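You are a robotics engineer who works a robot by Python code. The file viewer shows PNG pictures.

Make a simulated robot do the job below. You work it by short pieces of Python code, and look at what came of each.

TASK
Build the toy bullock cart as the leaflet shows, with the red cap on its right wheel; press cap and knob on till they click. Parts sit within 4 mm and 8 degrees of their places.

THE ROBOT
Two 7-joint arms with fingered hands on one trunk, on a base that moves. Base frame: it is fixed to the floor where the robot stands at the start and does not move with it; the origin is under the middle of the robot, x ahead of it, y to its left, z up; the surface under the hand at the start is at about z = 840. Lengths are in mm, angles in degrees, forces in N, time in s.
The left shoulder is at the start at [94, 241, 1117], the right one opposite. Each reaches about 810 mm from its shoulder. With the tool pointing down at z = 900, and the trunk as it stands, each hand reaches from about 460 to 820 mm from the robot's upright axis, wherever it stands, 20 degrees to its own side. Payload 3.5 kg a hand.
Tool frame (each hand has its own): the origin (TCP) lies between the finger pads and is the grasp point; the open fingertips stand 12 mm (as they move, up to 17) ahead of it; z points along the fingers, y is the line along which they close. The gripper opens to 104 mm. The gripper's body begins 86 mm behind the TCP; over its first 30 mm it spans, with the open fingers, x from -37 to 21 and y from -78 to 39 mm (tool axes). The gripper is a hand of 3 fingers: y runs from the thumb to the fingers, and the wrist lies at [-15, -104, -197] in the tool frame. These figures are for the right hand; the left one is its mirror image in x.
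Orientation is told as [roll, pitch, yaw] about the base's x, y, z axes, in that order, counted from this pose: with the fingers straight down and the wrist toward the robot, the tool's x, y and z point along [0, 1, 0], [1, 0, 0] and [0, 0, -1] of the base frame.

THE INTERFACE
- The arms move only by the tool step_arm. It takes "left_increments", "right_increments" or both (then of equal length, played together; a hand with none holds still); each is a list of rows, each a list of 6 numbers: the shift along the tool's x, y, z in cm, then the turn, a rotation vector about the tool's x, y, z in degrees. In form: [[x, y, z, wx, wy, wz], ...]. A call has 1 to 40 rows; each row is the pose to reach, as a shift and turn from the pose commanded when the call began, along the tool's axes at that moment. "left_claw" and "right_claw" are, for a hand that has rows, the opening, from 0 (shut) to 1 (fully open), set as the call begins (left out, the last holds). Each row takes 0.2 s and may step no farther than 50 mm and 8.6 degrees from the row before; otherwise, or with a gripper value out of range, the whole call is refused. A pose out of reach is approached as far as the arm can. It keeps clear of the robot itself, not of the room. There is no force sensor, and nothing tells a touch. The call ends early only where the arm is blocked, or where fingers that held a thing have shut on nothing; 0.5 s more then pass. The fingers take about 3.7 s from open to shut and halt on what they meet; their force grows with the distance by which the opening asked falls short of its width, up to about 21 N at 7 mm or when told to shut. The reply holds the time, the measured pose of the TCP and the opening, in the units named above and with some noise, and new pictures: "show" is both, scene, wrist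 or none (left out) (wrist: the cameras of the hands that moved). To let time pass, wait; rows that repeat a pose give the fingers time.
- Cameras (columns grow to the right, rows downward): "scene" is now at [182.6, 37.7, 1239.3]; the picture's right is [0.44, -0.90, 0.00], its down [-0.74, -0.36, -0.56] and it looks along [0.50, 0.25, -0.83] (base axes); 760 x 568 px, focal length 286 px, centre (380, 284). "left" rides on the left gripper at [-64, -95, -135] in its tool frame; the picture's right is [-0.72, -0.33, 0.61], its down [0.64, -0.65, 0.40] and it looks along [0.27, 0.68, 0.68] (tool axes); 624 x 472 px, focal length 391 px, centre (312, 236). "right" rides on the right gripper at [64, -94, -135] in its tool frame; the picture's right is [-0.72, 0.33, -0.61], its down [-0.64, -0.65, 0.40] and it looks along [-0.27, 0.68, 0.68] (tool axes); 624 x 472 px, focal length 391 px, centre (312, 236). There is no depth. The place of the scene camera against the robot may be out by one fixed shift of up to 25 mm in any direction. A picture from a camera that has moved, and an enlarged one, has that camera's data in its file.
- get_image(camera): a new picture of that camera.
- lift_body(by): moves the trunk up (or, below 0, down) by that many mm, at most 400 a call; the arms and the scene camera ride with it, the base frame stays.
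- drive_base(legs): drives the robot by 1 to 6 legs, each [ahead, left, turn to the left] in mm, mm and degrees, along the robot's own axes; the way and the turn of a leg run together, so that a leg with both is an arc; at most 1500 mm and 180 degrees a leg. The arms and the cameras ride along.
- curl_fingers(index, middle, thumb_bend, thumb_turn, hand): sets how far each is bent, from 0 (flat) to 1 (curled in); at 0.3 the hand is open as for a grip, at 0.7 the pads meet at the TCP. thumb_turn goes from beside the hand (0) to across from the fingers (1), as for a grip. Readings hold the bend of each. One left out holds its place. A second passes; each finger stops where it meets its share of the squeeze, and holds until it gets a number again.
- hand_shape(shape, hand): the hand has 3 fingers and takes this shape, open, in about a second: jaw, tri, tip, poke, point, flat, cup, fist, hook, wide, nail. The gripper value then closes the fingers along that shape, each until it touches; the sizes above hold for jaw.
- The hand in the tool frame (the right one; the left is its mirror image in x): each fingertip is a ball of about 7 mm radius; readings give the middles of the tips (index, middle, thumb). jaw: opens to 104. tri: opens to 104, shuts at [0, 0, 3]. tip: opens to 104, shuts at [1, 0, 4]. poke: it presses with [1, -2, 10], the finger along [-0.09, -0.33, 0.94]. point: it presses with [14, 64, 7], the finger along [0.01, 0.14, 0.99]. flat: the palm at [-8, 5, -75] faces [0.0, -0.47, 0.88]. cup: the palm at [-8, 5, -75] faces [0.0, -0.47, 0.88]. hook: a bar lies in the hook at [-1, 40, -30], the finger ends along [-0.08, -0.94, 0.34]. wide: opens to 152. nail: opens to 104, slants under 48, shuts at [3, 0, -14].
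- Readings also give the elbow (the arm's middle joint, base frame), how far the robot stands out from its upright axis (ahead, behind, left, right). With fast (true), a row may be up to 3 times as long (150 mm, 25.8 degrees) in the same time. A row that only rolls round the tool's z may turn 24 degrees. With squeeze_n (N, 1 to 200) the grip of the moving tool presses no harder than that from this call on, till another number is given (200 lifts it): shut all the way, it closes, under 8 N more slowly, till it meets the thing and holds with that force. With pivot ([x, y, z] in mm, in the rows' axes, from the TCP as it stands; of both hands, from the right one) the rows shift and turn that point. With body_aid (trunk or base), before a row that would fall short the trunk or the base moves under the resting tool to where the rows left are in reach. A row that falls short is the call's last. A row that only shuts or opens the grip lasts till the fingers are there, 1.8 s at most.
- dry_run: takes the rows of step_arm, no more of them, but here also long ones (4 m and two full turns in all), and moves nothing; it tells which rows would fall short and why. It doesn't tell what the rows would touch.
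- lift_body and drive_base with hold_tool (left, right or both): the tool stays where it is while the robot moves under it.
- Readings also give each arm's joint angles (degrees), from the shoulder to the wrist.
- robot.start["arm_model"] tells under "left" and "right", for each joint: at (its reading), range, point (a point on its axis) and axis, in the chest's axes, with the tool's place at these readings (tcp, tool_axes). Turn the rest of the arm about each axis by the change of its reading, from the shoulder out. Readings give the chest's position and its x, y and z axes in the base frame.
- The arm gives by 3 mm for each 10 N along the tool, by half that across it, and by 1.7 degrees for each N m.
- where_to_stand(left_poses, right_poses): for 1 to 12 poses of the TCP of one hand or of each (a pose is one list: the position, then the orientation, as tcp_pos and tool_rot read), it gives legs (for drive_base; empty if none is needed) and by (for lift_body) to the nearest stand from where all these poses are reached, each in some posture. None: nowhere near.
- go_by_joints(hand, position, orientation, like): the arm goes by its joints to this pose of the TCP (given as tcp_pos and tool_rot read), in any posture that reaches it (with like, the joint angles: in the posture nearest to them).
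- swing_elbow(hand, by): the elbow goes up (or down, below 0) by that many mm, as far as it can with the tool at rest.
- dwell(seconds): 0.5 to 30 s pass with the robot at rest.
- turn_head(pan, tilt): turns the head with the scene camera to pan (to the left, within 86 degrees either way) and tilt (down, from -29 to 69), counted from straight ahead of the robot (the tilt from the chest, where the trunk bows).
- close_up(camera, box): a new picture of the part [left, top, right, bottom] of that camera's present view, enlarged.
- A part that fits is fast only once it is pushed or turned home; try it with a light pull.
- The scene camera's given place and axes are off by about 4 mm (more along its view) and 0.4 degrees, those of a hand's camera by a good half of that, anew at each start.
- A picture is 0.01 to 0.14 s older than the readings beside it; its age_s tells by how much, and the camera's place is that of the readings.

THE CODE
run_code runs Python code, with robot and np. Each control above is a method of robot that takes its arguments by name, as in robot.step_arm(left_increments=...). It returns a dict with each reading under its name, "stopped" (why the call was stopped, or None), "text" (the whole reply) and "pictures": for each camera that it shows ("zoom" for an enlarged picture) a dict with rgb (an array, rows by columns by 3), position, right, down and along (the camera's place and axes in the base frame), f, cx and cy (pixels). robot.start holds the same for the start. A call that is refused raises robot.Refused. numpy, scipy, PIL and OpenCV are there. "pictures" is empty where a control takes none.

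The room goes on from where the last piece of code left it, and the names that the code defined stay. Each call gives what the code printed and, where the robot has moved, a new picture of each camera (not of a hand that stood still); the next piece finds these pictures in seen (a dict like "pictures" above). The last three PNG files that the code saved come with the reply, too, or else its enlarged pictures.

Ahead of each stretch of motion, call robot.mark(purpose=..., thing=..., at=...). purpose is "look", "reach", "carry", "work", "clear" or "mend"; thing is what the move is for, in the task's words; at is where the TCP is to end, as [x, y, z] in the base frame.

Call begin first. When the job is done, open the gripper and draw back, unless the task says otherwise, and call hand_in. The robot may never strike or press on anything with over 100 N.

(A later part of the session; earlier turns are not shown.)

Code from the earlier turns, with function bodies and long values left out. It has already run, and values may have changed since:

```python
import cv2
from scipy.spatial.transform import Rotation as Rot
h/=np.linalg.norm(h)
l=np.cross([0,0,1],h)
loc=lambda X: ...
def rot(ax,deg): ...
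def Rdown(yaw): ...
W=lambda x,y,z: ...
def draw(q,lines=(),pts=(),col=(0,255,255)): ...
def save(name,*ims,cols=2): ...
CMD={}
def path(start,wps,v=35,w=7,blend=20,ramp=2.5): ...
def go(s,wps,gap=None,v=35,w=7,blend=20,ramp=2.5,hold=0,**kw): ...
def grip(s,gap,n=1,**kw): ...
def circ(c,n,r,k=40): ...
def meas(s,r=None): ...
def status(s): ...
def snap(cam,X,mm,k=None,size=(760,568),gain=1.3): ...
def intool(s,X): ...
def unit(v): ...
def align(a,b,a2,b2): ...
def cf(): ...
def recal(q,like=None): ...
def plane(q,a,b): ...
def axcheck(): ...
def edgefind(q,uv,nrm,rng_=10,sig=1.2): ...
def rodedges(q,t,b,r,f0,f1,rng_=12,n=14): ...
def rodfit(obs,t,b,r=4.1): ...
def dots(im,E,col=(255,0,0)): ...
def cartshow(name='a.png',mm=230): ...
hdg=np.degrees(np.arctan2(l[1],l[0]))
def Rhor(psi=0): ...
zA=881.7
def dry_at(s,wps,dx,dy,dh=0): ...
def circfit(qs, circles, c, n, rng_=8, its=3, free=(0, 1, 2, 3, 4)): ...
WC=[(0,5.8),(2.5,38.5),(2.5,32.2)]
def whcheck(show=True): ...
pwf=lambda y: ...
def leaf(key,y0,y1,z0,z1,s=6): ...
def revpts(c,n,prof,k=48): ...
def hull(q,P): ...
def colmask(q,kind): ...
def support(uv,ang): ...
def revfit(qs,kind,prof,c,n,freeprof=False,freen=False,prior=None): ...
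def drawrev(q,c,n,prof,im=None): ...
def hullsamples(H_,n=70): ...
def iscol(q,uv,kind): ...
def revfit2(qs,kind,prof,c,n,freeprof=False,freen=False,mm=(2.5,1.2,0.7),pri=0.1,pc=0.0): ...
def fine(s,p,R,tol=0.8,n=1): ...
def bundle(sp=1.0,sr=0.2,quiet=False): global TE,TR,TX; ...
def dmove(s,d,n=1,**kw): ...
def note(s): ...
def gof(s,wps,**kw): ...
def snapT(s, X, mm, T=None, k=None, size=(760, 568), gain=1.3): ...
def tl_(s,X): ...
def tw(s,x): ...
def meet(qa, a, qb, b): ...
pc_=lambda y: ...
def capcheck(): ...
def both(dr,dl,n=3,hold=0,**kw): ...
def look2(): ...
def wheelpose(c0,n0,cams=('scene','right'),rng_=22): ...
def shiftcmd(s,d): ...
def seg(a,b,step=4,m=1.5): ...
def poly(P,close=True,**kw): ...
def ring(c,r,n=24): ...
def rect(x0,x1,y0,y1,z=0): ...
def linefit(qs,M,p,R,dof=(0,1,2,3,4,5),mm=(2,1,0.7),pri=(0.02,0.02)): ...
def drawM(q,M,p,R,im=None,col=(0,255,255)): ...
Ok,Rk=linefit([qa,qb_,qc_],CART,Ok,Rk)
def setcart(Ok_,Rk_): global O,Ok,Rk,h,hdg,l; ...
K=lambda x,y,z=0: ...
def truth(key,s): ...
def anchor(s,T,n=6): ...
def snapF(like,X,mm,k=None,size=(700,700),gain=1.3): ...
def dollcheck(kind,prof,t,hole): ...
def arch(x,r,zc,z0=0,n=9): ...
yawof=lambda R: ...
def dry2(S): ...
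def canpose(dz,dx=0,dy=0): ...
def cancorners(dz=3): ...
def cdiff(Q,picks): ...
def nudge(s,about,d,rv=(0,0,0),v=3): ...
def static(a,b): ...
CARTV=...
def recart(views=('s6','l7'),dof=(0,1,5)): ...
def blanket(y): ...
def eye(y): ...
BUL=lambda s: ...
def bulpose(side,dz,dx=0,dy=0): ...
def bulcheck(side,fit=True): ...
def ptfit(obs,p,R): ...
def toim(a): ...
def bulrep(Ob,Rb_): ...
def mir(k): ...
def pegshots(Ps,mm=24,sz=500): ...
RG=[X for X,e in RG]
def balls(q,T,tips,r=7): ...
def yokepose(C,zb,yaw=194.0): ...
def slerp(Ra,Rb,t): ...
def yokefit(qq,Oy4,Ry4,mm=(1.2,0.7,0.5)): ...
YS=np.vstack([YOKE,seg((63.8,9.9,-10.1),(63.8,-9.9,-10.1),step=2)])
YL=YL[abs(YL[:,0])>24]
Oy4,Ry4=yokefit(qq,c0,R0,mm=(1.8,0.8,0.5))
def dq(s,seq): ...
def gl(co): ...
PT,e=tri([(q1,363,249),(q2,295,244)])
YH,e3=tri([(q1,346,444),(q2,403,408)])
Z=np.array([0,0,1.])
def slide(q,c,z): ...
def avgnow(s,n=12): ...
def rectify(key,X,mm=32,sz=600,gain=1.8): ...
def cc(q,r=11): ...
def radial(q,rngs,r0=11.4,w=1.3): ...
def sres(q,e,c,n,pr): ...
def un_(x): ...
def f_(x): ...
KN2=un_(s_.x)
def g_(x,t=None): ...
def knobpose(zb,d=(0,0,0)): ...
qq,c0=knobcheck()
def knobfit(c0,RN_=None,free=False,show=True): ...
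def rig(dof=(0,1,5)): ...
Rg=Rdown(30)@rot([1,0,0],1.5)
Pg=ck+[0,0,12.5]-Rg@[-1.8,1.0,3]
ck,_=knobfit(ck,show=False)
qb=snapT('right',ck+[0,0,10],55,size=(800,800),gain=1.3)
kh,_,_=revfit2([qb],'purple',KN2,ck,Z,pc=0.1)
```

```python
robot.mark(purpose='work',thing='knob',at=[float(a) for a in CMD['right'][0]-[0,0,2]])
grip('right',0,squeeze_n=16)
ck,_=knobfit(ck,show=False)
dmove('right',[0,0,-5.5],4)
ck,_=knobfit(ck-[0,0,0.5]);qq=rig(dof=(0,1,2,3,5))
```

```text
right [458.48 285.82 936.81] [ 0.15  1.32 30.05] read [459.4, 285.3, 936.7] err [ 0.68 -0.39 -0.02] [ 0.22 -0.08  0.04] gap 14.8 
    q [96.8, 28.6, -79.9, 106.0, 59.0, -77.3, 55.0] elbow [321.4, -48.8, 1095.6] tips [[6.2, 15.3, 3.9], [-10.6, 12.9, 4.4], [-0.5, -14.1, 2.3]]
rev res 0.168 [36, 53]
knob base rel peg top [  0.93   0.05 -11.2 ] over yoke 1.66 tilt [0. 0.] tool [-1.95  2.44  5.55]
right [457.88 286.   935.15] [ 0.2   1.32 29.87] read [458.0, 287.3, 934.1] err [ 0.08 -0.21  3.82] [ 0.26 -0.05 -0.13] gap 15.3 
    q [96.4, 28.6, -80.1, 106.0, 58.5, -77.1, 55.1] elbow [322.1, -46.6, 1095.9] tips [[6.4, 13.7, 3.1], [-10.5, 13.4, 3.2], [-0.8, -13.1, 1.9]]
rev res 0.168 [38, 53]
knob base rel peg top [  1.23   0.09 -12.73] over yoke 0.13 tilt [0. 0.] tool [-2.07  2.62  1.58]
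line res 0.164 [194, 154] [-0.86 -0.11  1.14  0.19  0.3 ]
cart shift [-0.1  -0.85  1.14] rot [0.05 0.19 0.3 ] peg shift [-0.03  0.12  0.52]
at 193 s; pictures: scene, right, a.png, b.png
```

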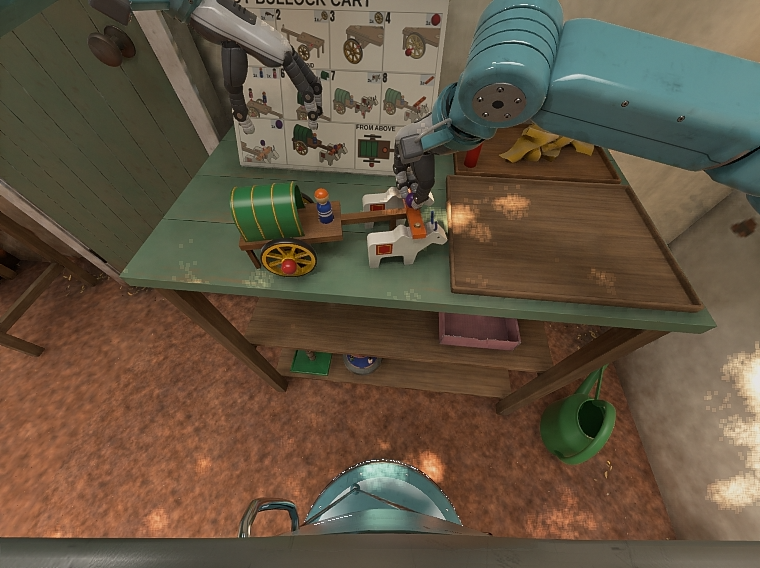

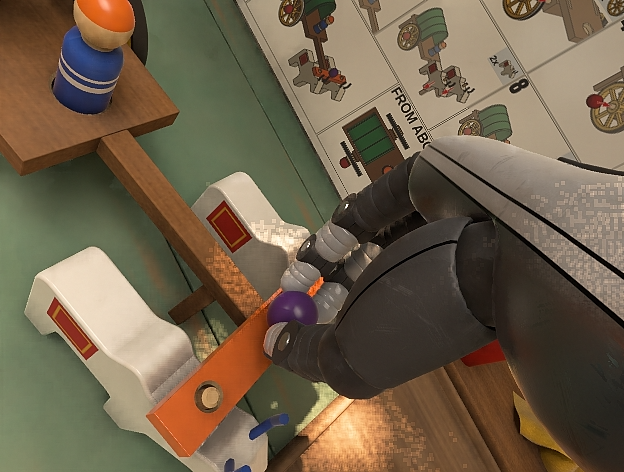

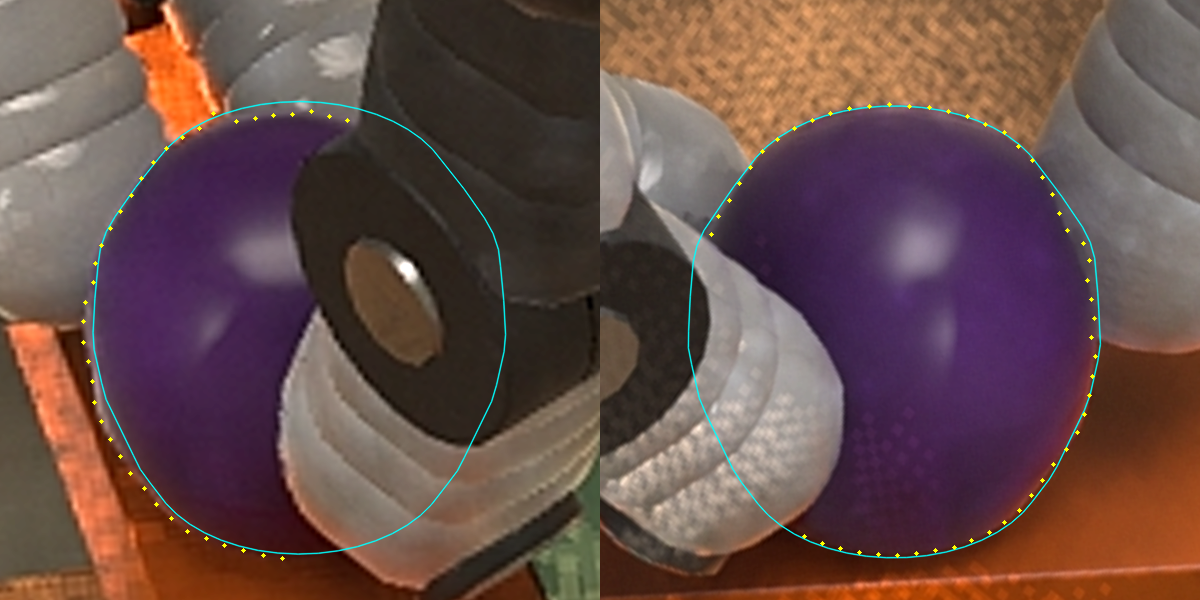

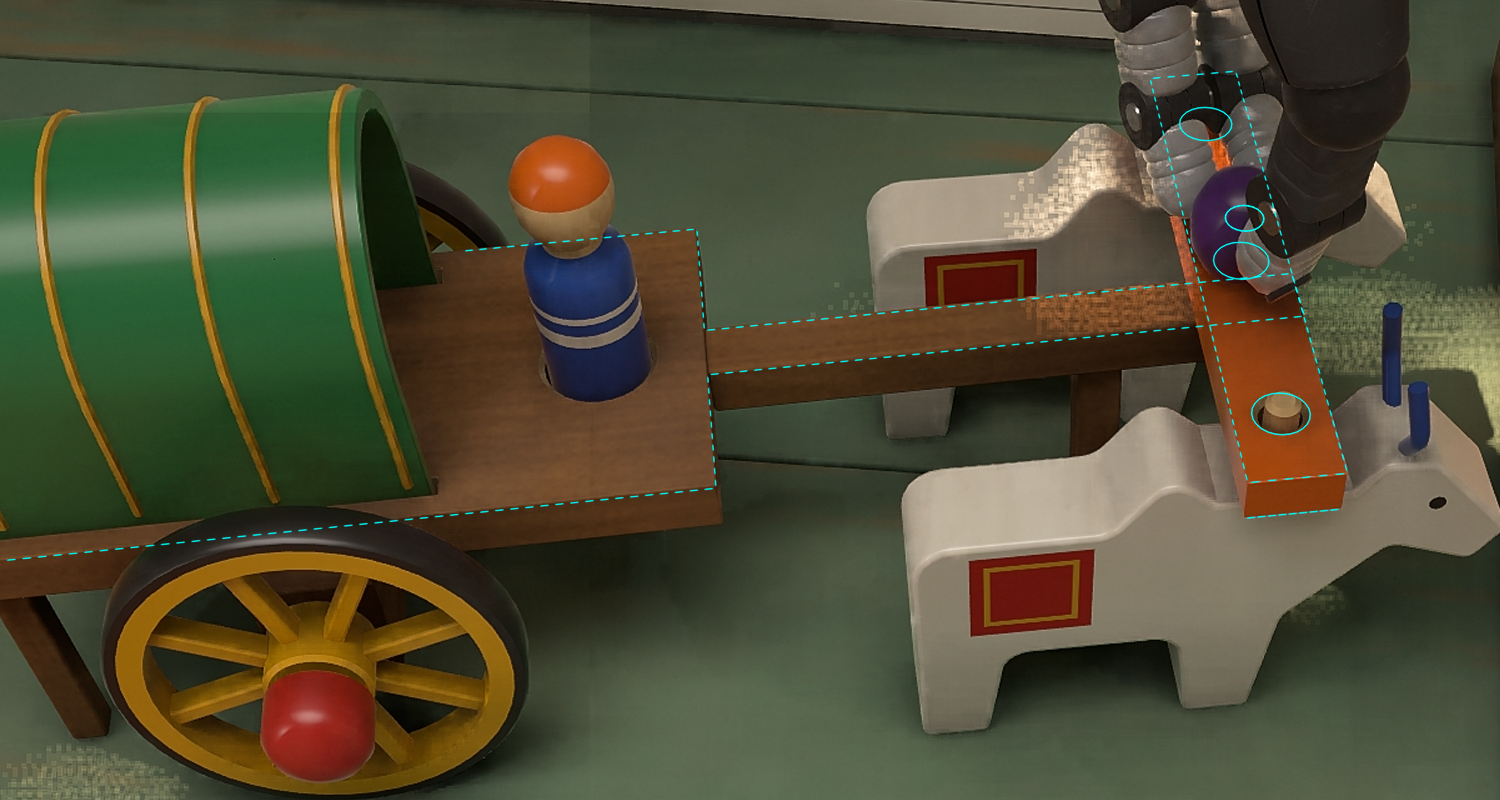

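```python
KPRESS=ck.copy()
robot.mark(purpose='work',thing='knob',at=[float(a) for a in CMD['right'][0]+[0,0,7]])
dmove('right',[0,0,7.2],4)
ck,_=knobfit(ck+[0,0,3]);qq=rig(dof=(0,1,2,3,5))
X=Oy4+[0,0,2.5];qy=[snapF('s6',X-[0,0,12],128,size=(900,800),gain=1.1),snapF('l7',X-[0,0,12],135,size=(900,800),gain=1.1)]
oy,ry=linefit(qy,[YS[YS[:,0]>20],YL],X,Ry4,mm=(2,1,.6));print('yoke moved',oy-Oy4,'knob moved',ck-KPRESS)
save('c.png',*[drawM(q,M_,Oy4,Ry4) for q,M_ in zip(qy,[YS,YL])])
```

```text
right [457.11 285.19 937.68] [ 0.12  1.36 29.93] read [457.2, 286.1, 939.5] err [-0.69 -1.02 -0.85] [ 0.17 -0.06 -0.07] gap 15.1 
    q [96.8, 28.6, -79.7, 106.2, 59.1, -77.6, 55.0] elbow [324.0, -50.4, 1097.9] tips [[6.4, 13.7, 3.1], [-10.6, 13.0, 3.2], [-0.8, -13.1, 1.9]]
rev res 0.116 [37, 50]
knob base rel peg top [  0.28  -0.12 -10.1 ] over yoke 2.76 tilt [0. 0.] tool [-1.77  1.81  6.17]
line res 0.12 [195, 154] [-1.23 -0.63  1.98 -0.45  0.17]
cart shift [ 0.31 -1.33  1.99] rot [-0.11 -0.44  0.17] peg shift [ 0.14 -0.7   3.45]
line res 0.079 [67, 130] [-0.15 -0.16 -0.32 -0.68 -0.08  0.16]
yoke moved [-0.15 -0.16  2.18] knob moved [-0.95 -0.21  2.63]
at 194 s; pictures: scene, right, a.png, b.png, c.png
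```

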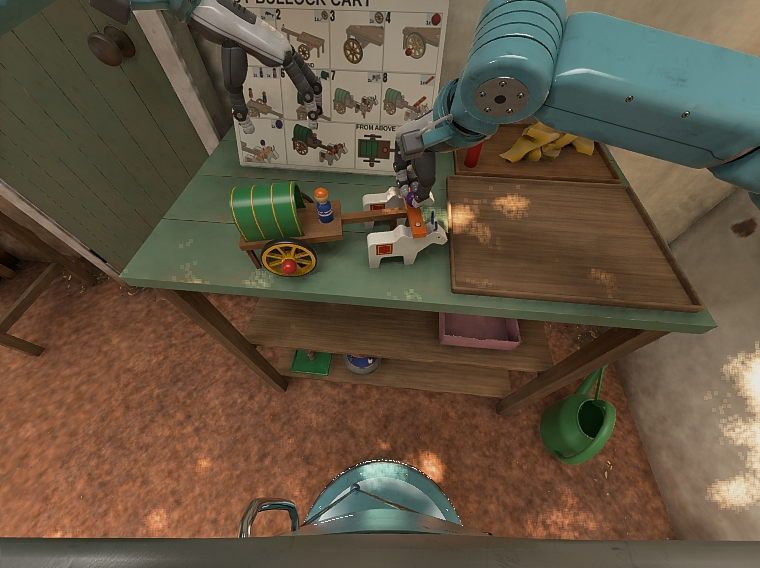

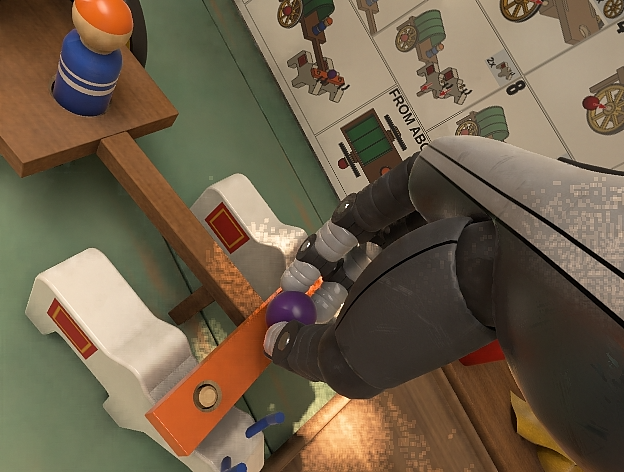

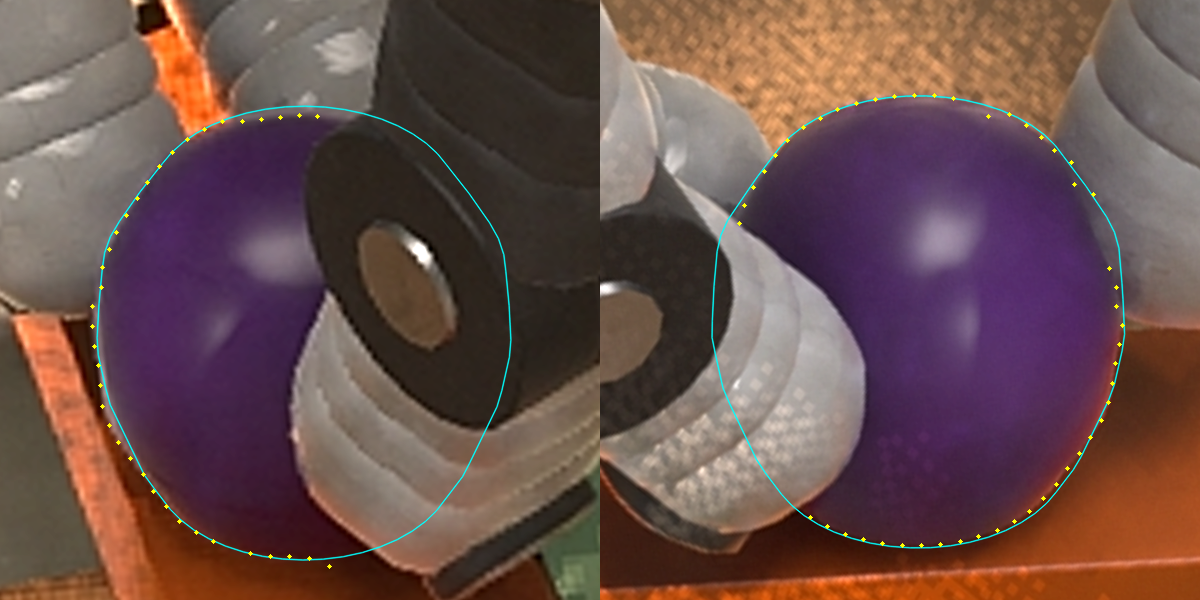

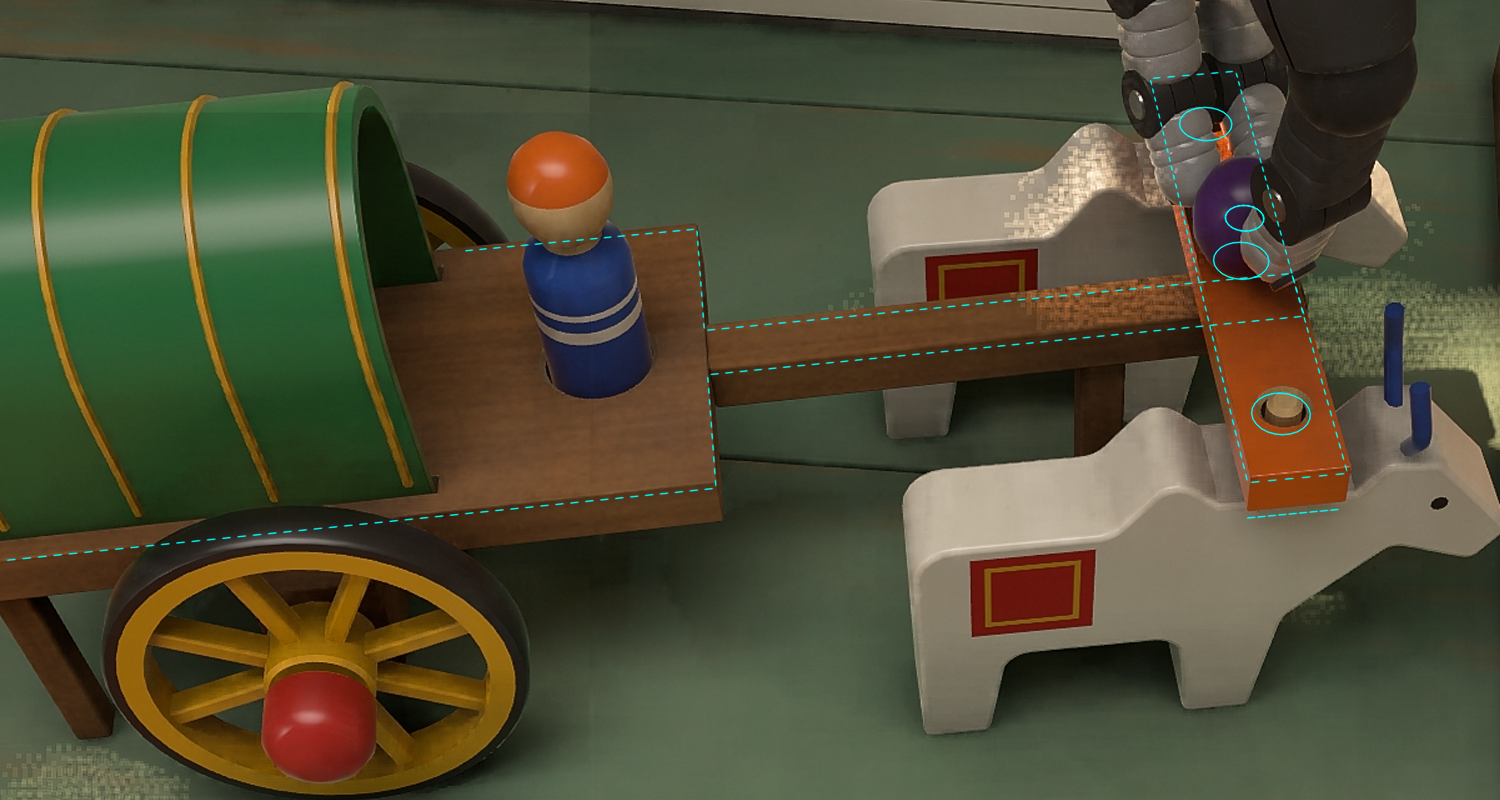

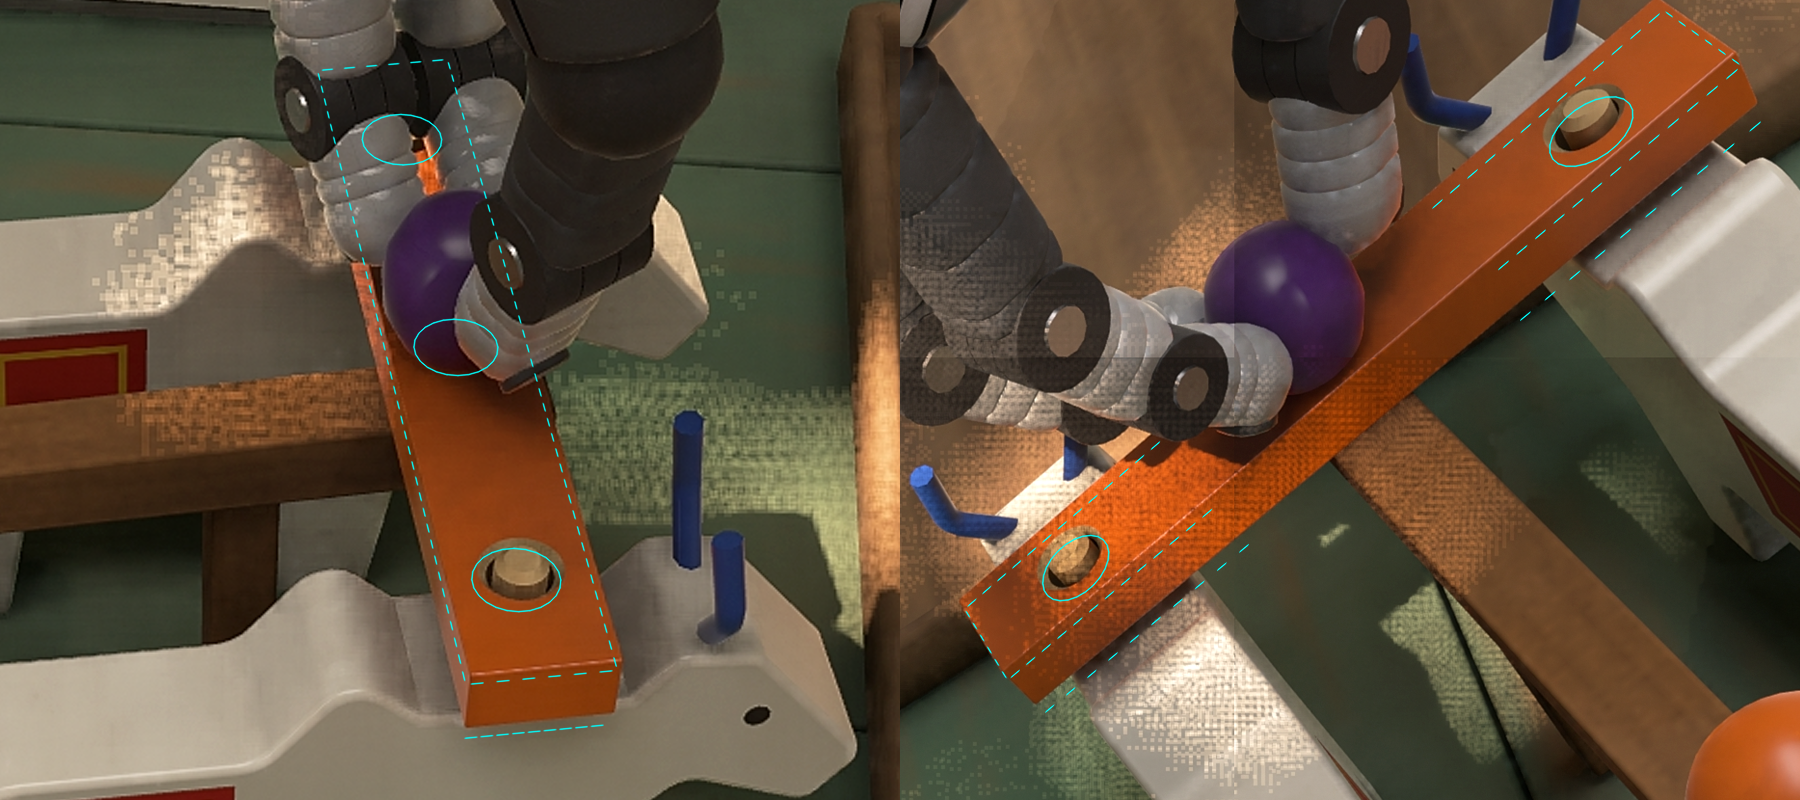

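```python
dmove('right',[0,0,-3.2],2)
p,R=CMD['right'];Pe=np.array([405,130,1030.])
robot.mark(purpose='clear',thing='knob',at=[float(a) for a in Pe])
grip('right',27)
wps=[(p+[0,0,25],R),(p+[-8,-20,60],R),(Pe,R)]
if dry2({'right':path(CMD['right'],wps,30,7,16)}): gof('right',wps,v=30,blend=16,gap=60,squeeze_n=200)
ck,_=knobfit(KPRESS+[-0.8,0,0.3],free=True,show=False);qq=recart()
qy=[snapF('s6',Oy4-[0,0,25]-15*h,190,size=(900,800),gain=1.1),snapF('l7',Oy4-[0,0,20]-20*h,190,size=(900,800),gain=1.1)]
oy,ry=linefit(qy,[YS[abs(YS[:,0])>20],YL],Oy4,Ry4,mm=(1.5,1,.6));print('yoke',loc(oy),Rot.from_matrix(rot([0,0,1],hdg+180).T@ry).as_rotvec(degrees=True),'knob',loc(ck),'peg',loc(K(192.3,0,12)))
save('a.png',*qy);save('b.png',snapF('s6',K(65,0,-15),380,size=(1500,850),gain=1.15))
```

```text
right [457.7  285.39 935.6 ] [ 0.22  1.41 29.96] read [458.2, 284.5, 934.5] err [-0.09 -0.81  0.28] [ 0.23  0.03 -0.04] gap 15.1 
    q [96.5, 28.6, -79.9, 106.1, 58.7, -77.4, 55.1] elbow [323.3, -46.9, 1094.2] tips [[6.4, 13.7, 3.1], [-10.6, 13.0, 3.2], [-0.8, -13.1, 1.9]]
right [457.59 285.4  935.58] [ 0.24  1.41 30.  ] read [458.1, 284.4, 934.5] err [-0.2  -0.81  0.26] [ 0.25  0.04 -0.01] gap 27.1 
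    q [96.4, 28.7, -79.9, 106.1, 58.7, -77.4, 55.0] elbow [323.3, -46.9, 1094.2] tips [[5.7, 19.6, 4.1], [-11.0, 20.5, 3.9], [-0.4, -21.3, 2.5]]
10 every row is in reach
right [ 405.26  126.4  1031.13] [ 0.14  1.38 30.03] read [405.3, 127.2, 1031.9] err [ 0.26 -3.6   1.13] [ 0.18 -0.03  0.03] gap 58.4 
    q [104.2, 58.7, -67.8, 125.6, 80.4, -83.2, 44.1] elbow [237.1, -184.6, 1134.5] tips [[5.6, 36.6, 3.6], [-10.3, 35.8, 4.1], [-0.2, -37.5, 3.5]]
   rebased by [-0.01 -0.55  0.08  0.03  0.    0.02]
rev res 0.181 [59, 65]
knob base rel peg top [  0.16  -0.   -12.52] over yoke 0.34 tilt [ 2.14 -1.01] tool [107.32 128.53  96.95]
line res 0.233 [208, 151] [-0.15 -0.15  0.16]
cart [412.12 471.55 906.28] 14.800044274232766 pitch/roll [0.45 0.49]
line res 0.123 [124, 131] [ 0.    0.02 -0.01 -0.14 -0.23  0.38]
yoke [192.07  -1.32 919.64] [ 0.93  0.1  -0.75] knob [192.    -1.23 919.89] peg [192.2   -0.1  919.79]
at 198 s; pictures: scene, right, a.png, b.png
```

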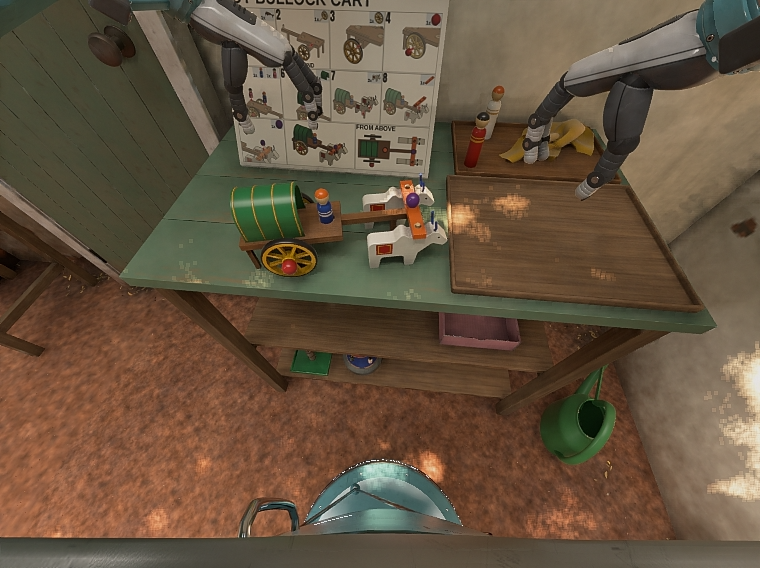

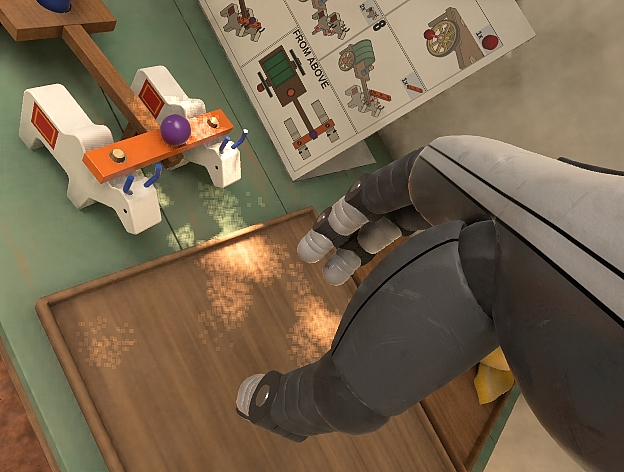

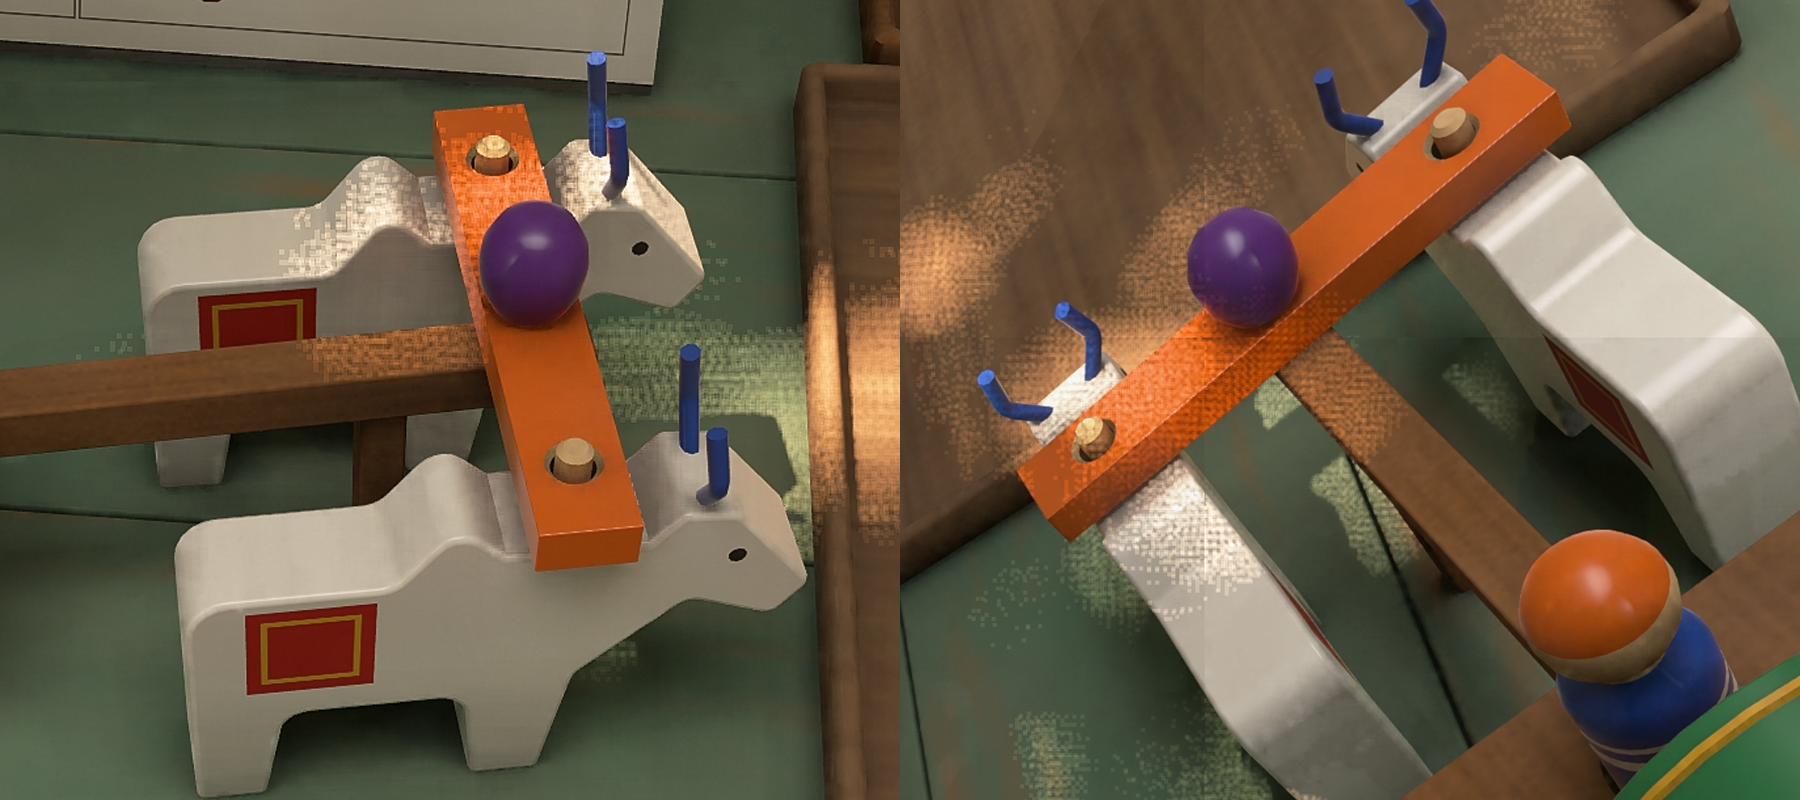

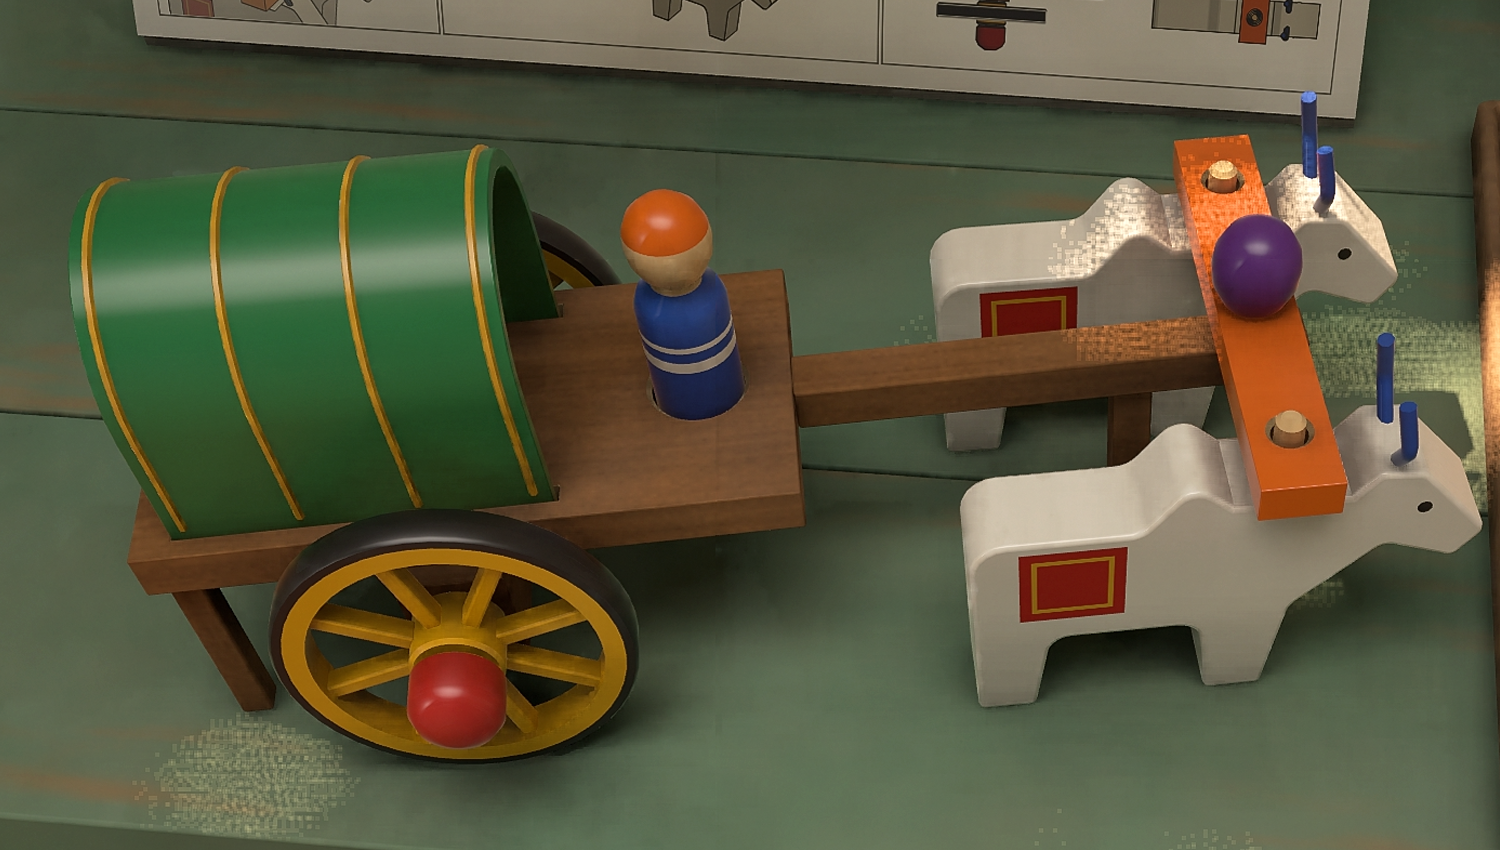

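```python
print(WC if len(str(WC))<600 else type(WC),zA)
ql=robot.get_image(camera='left')['pictures']['left']
qL=snapF('s6',np.array([660,470,960.]),480,size=(1500,1200),gain=1.3)
save('a.png',qL);save('b.png',ql)
```

```text
[(0, 5.8), (2.5, 38.9), (2.5, 32.2)] 881.7
at 198 s; pictures: a.png, b.png
```

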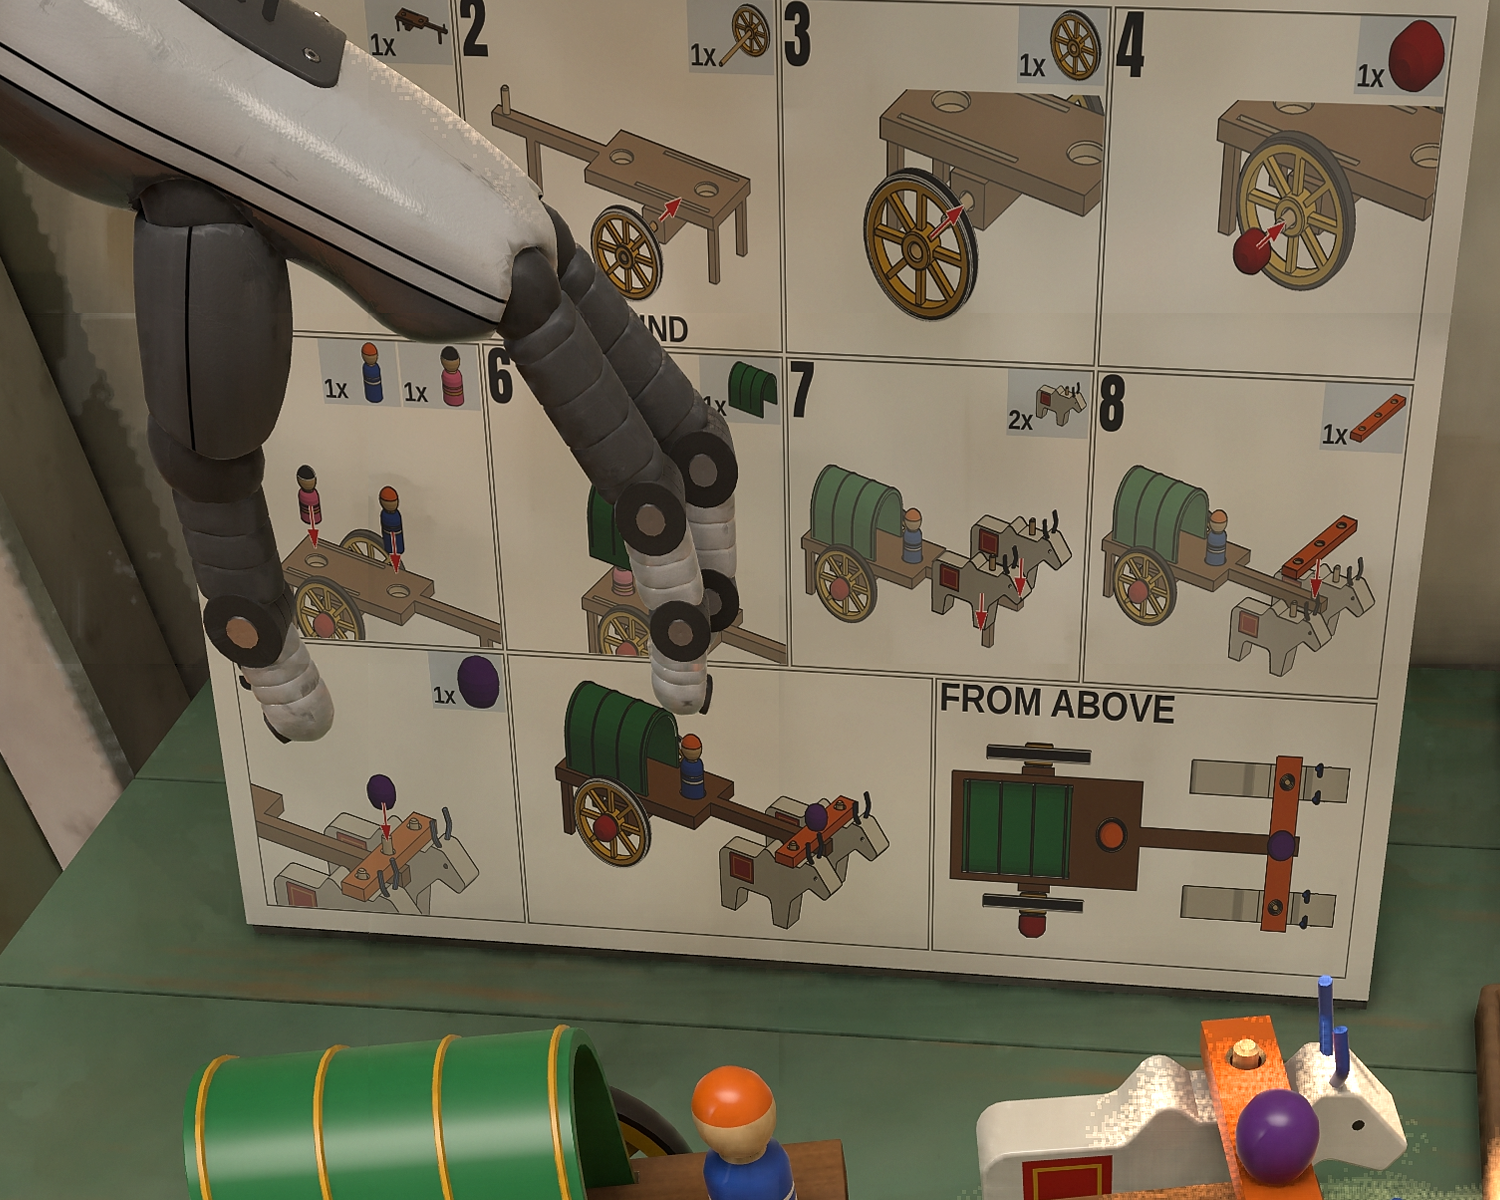

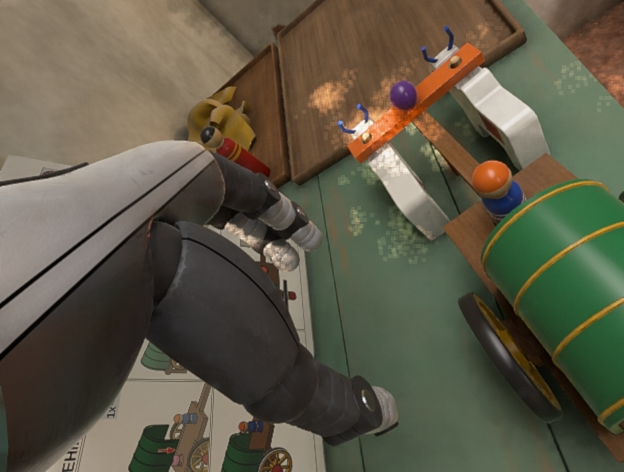

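```python
cR_,nR_=wheelpose(W(0,-56,881.3),-l,cams=('scene',))
qw=snapF('l7',W(0,50,885),120,size=(900,800),gain=1.5)
im=draw(qw,[circ(W(0,y_,881.3),l,41) for y_ in (52,59)])
qt=robot.close_up(camera='scene',box=[350,122,430,182])['pictures']['zoom']['rgb']
save('b.png',drawM(qw,CARTV,Ok,Rk,im),cv2.resize(qt,(1070,800),interpolation=cv2.INTER_CUBIC))
ims=[]
for sd,Xp in((-1,RG[0]),(1,RG[2])):
    o0=np.r_[Xp[:2],841.2];r0=rot([0,0,1],hdg-90);ce=o0+r0@[-15,0,55]
    qs_=[snapF('s6',ce,135,size=(750,600),gain=1.1),snapF('l7',ce,130,size=(750,600),gain=1.0)]
    ims+=[drawM(q,M_,o0,r0,None,(0,0,255)) for q,M_ in zip(qs_,[BUL(-1),BUL(-sd)])];print(sd,loc(o0))
save('c.png',*ims)
```

```text
wheel [ -6.66 -59.23 884.17] toe/lean [0.29 0.46] 0.05032428970709191
-1 [191.57 -48.03 841.2 ]
1 [192.85  43.81 841.2 ]
at 198 s; pictures: a.png, b.png, c.png
```

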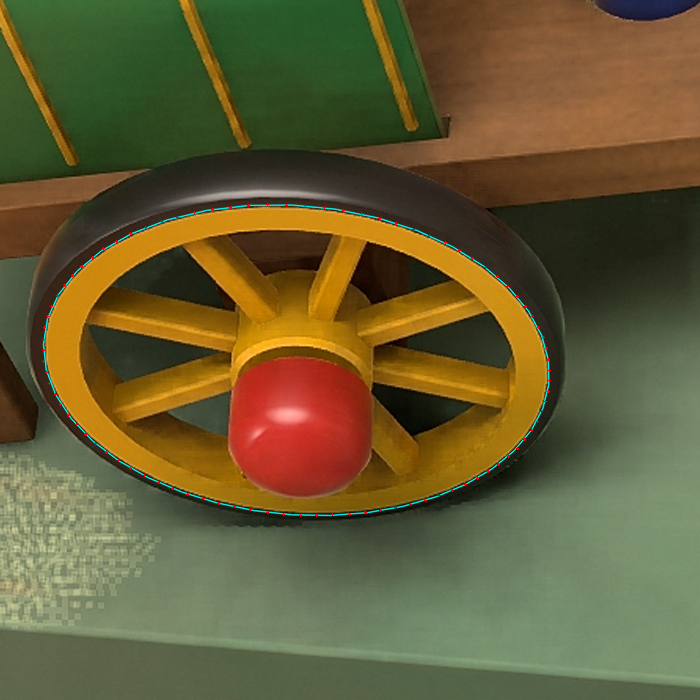

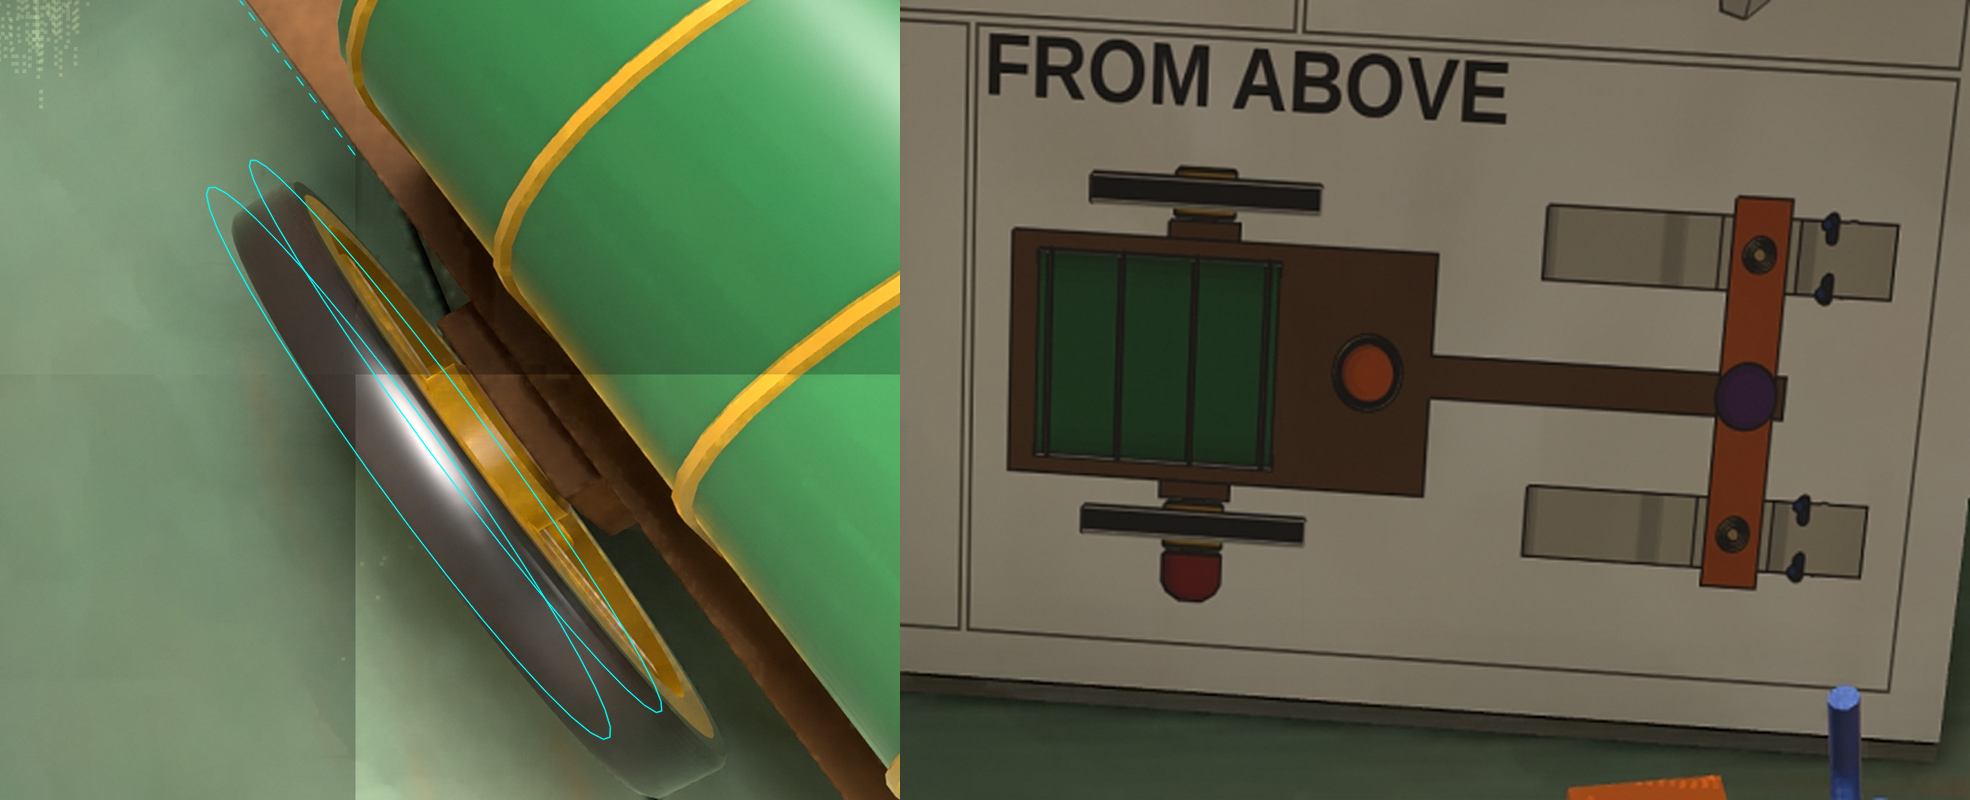

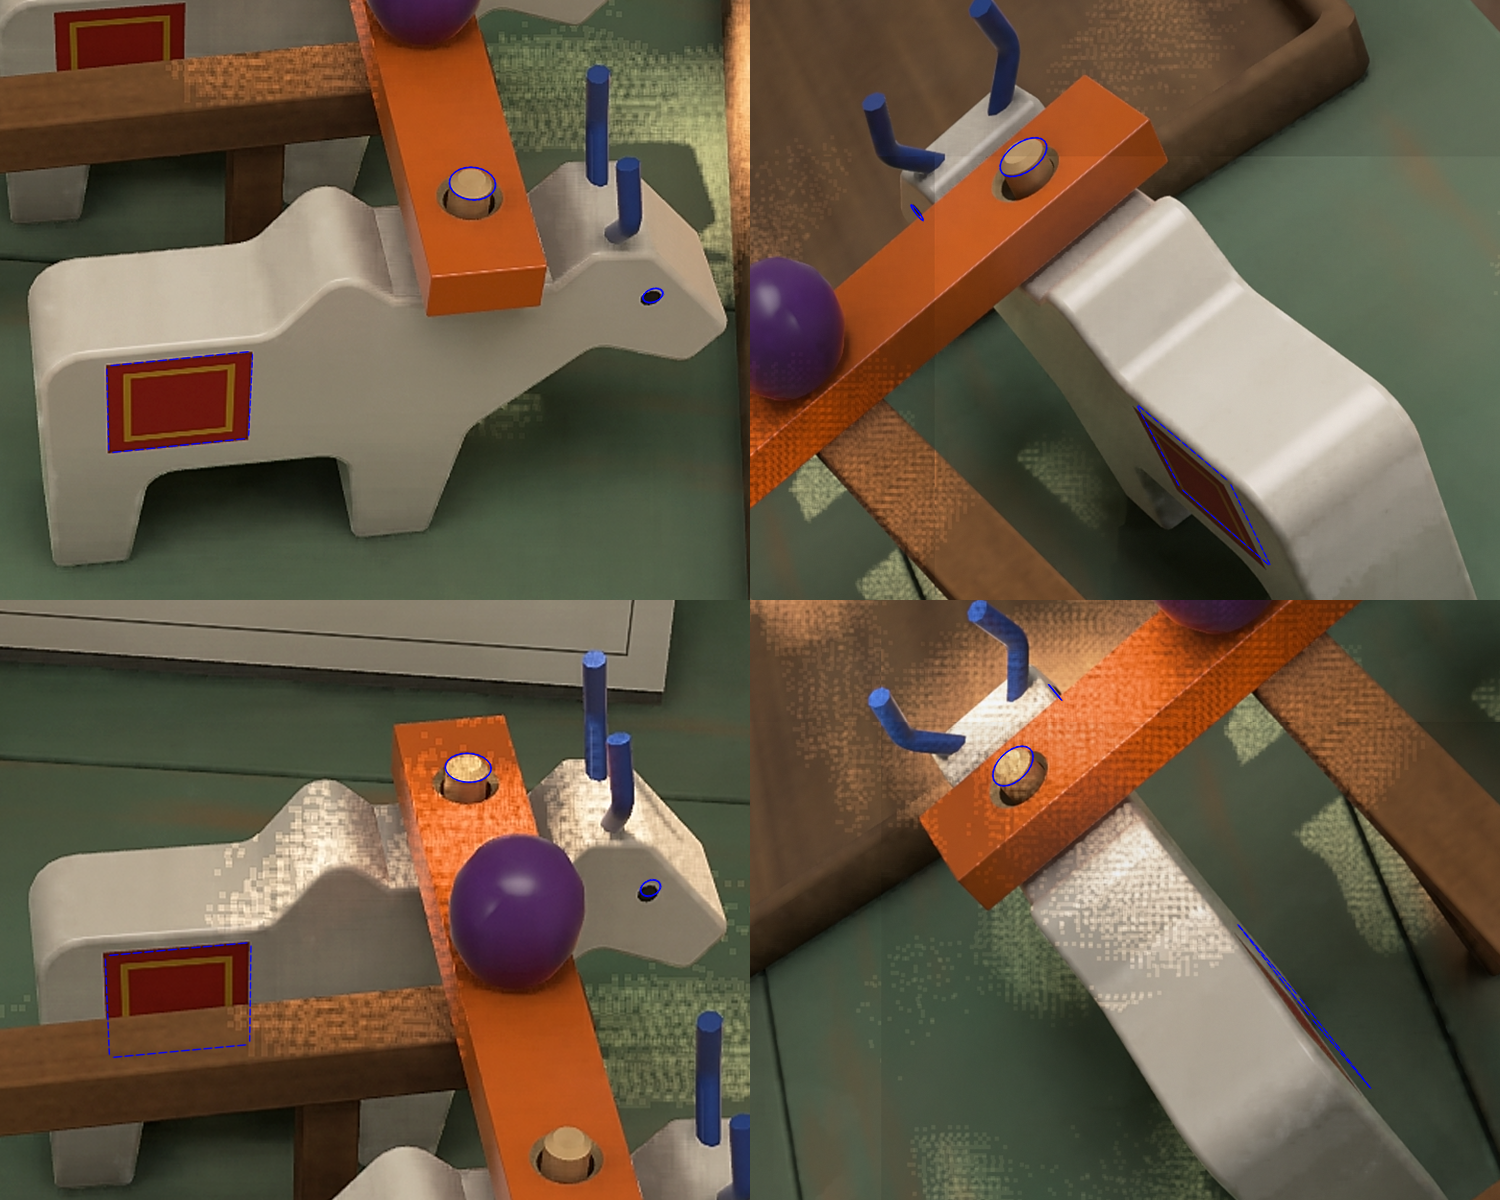

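```python
p,R=CMD['left'];Pe=np.array([455,535,1085.])
if dry2({'left':path(CMD['left'],[(Pe,R)],25,7)}):
    robot.mark(purpose='clear',thing='bullock cart',at=[float(a) for a in Pe])
    go('left',[(Pe,R)],v=25)
save('a.png',snapF('s6',K(65,0,-15),400,size=(1500,850),gain=1.15))
```

```text
6 every row is in reach
left [ 455.47  536.31 1084.95] [  0.12  -0.17 -72.04] read [455.6, 536.1, 1086.2] err [ 0.47  1.31 -0.05] [-0.11 -0.15 -0.04] gap 75.4 
    q [114.0, 40.5, -76.9, 69.9, 118.4, -86.4, -43.8] elbow [188.7, 712.5, 1174.2] tips [[-5.8, 45.8, 4.2], [10.9, 45.6, 3.7], [-0.3, -46.5, 2.6]]
at 200 s; pictures: scene, left, a.png
```

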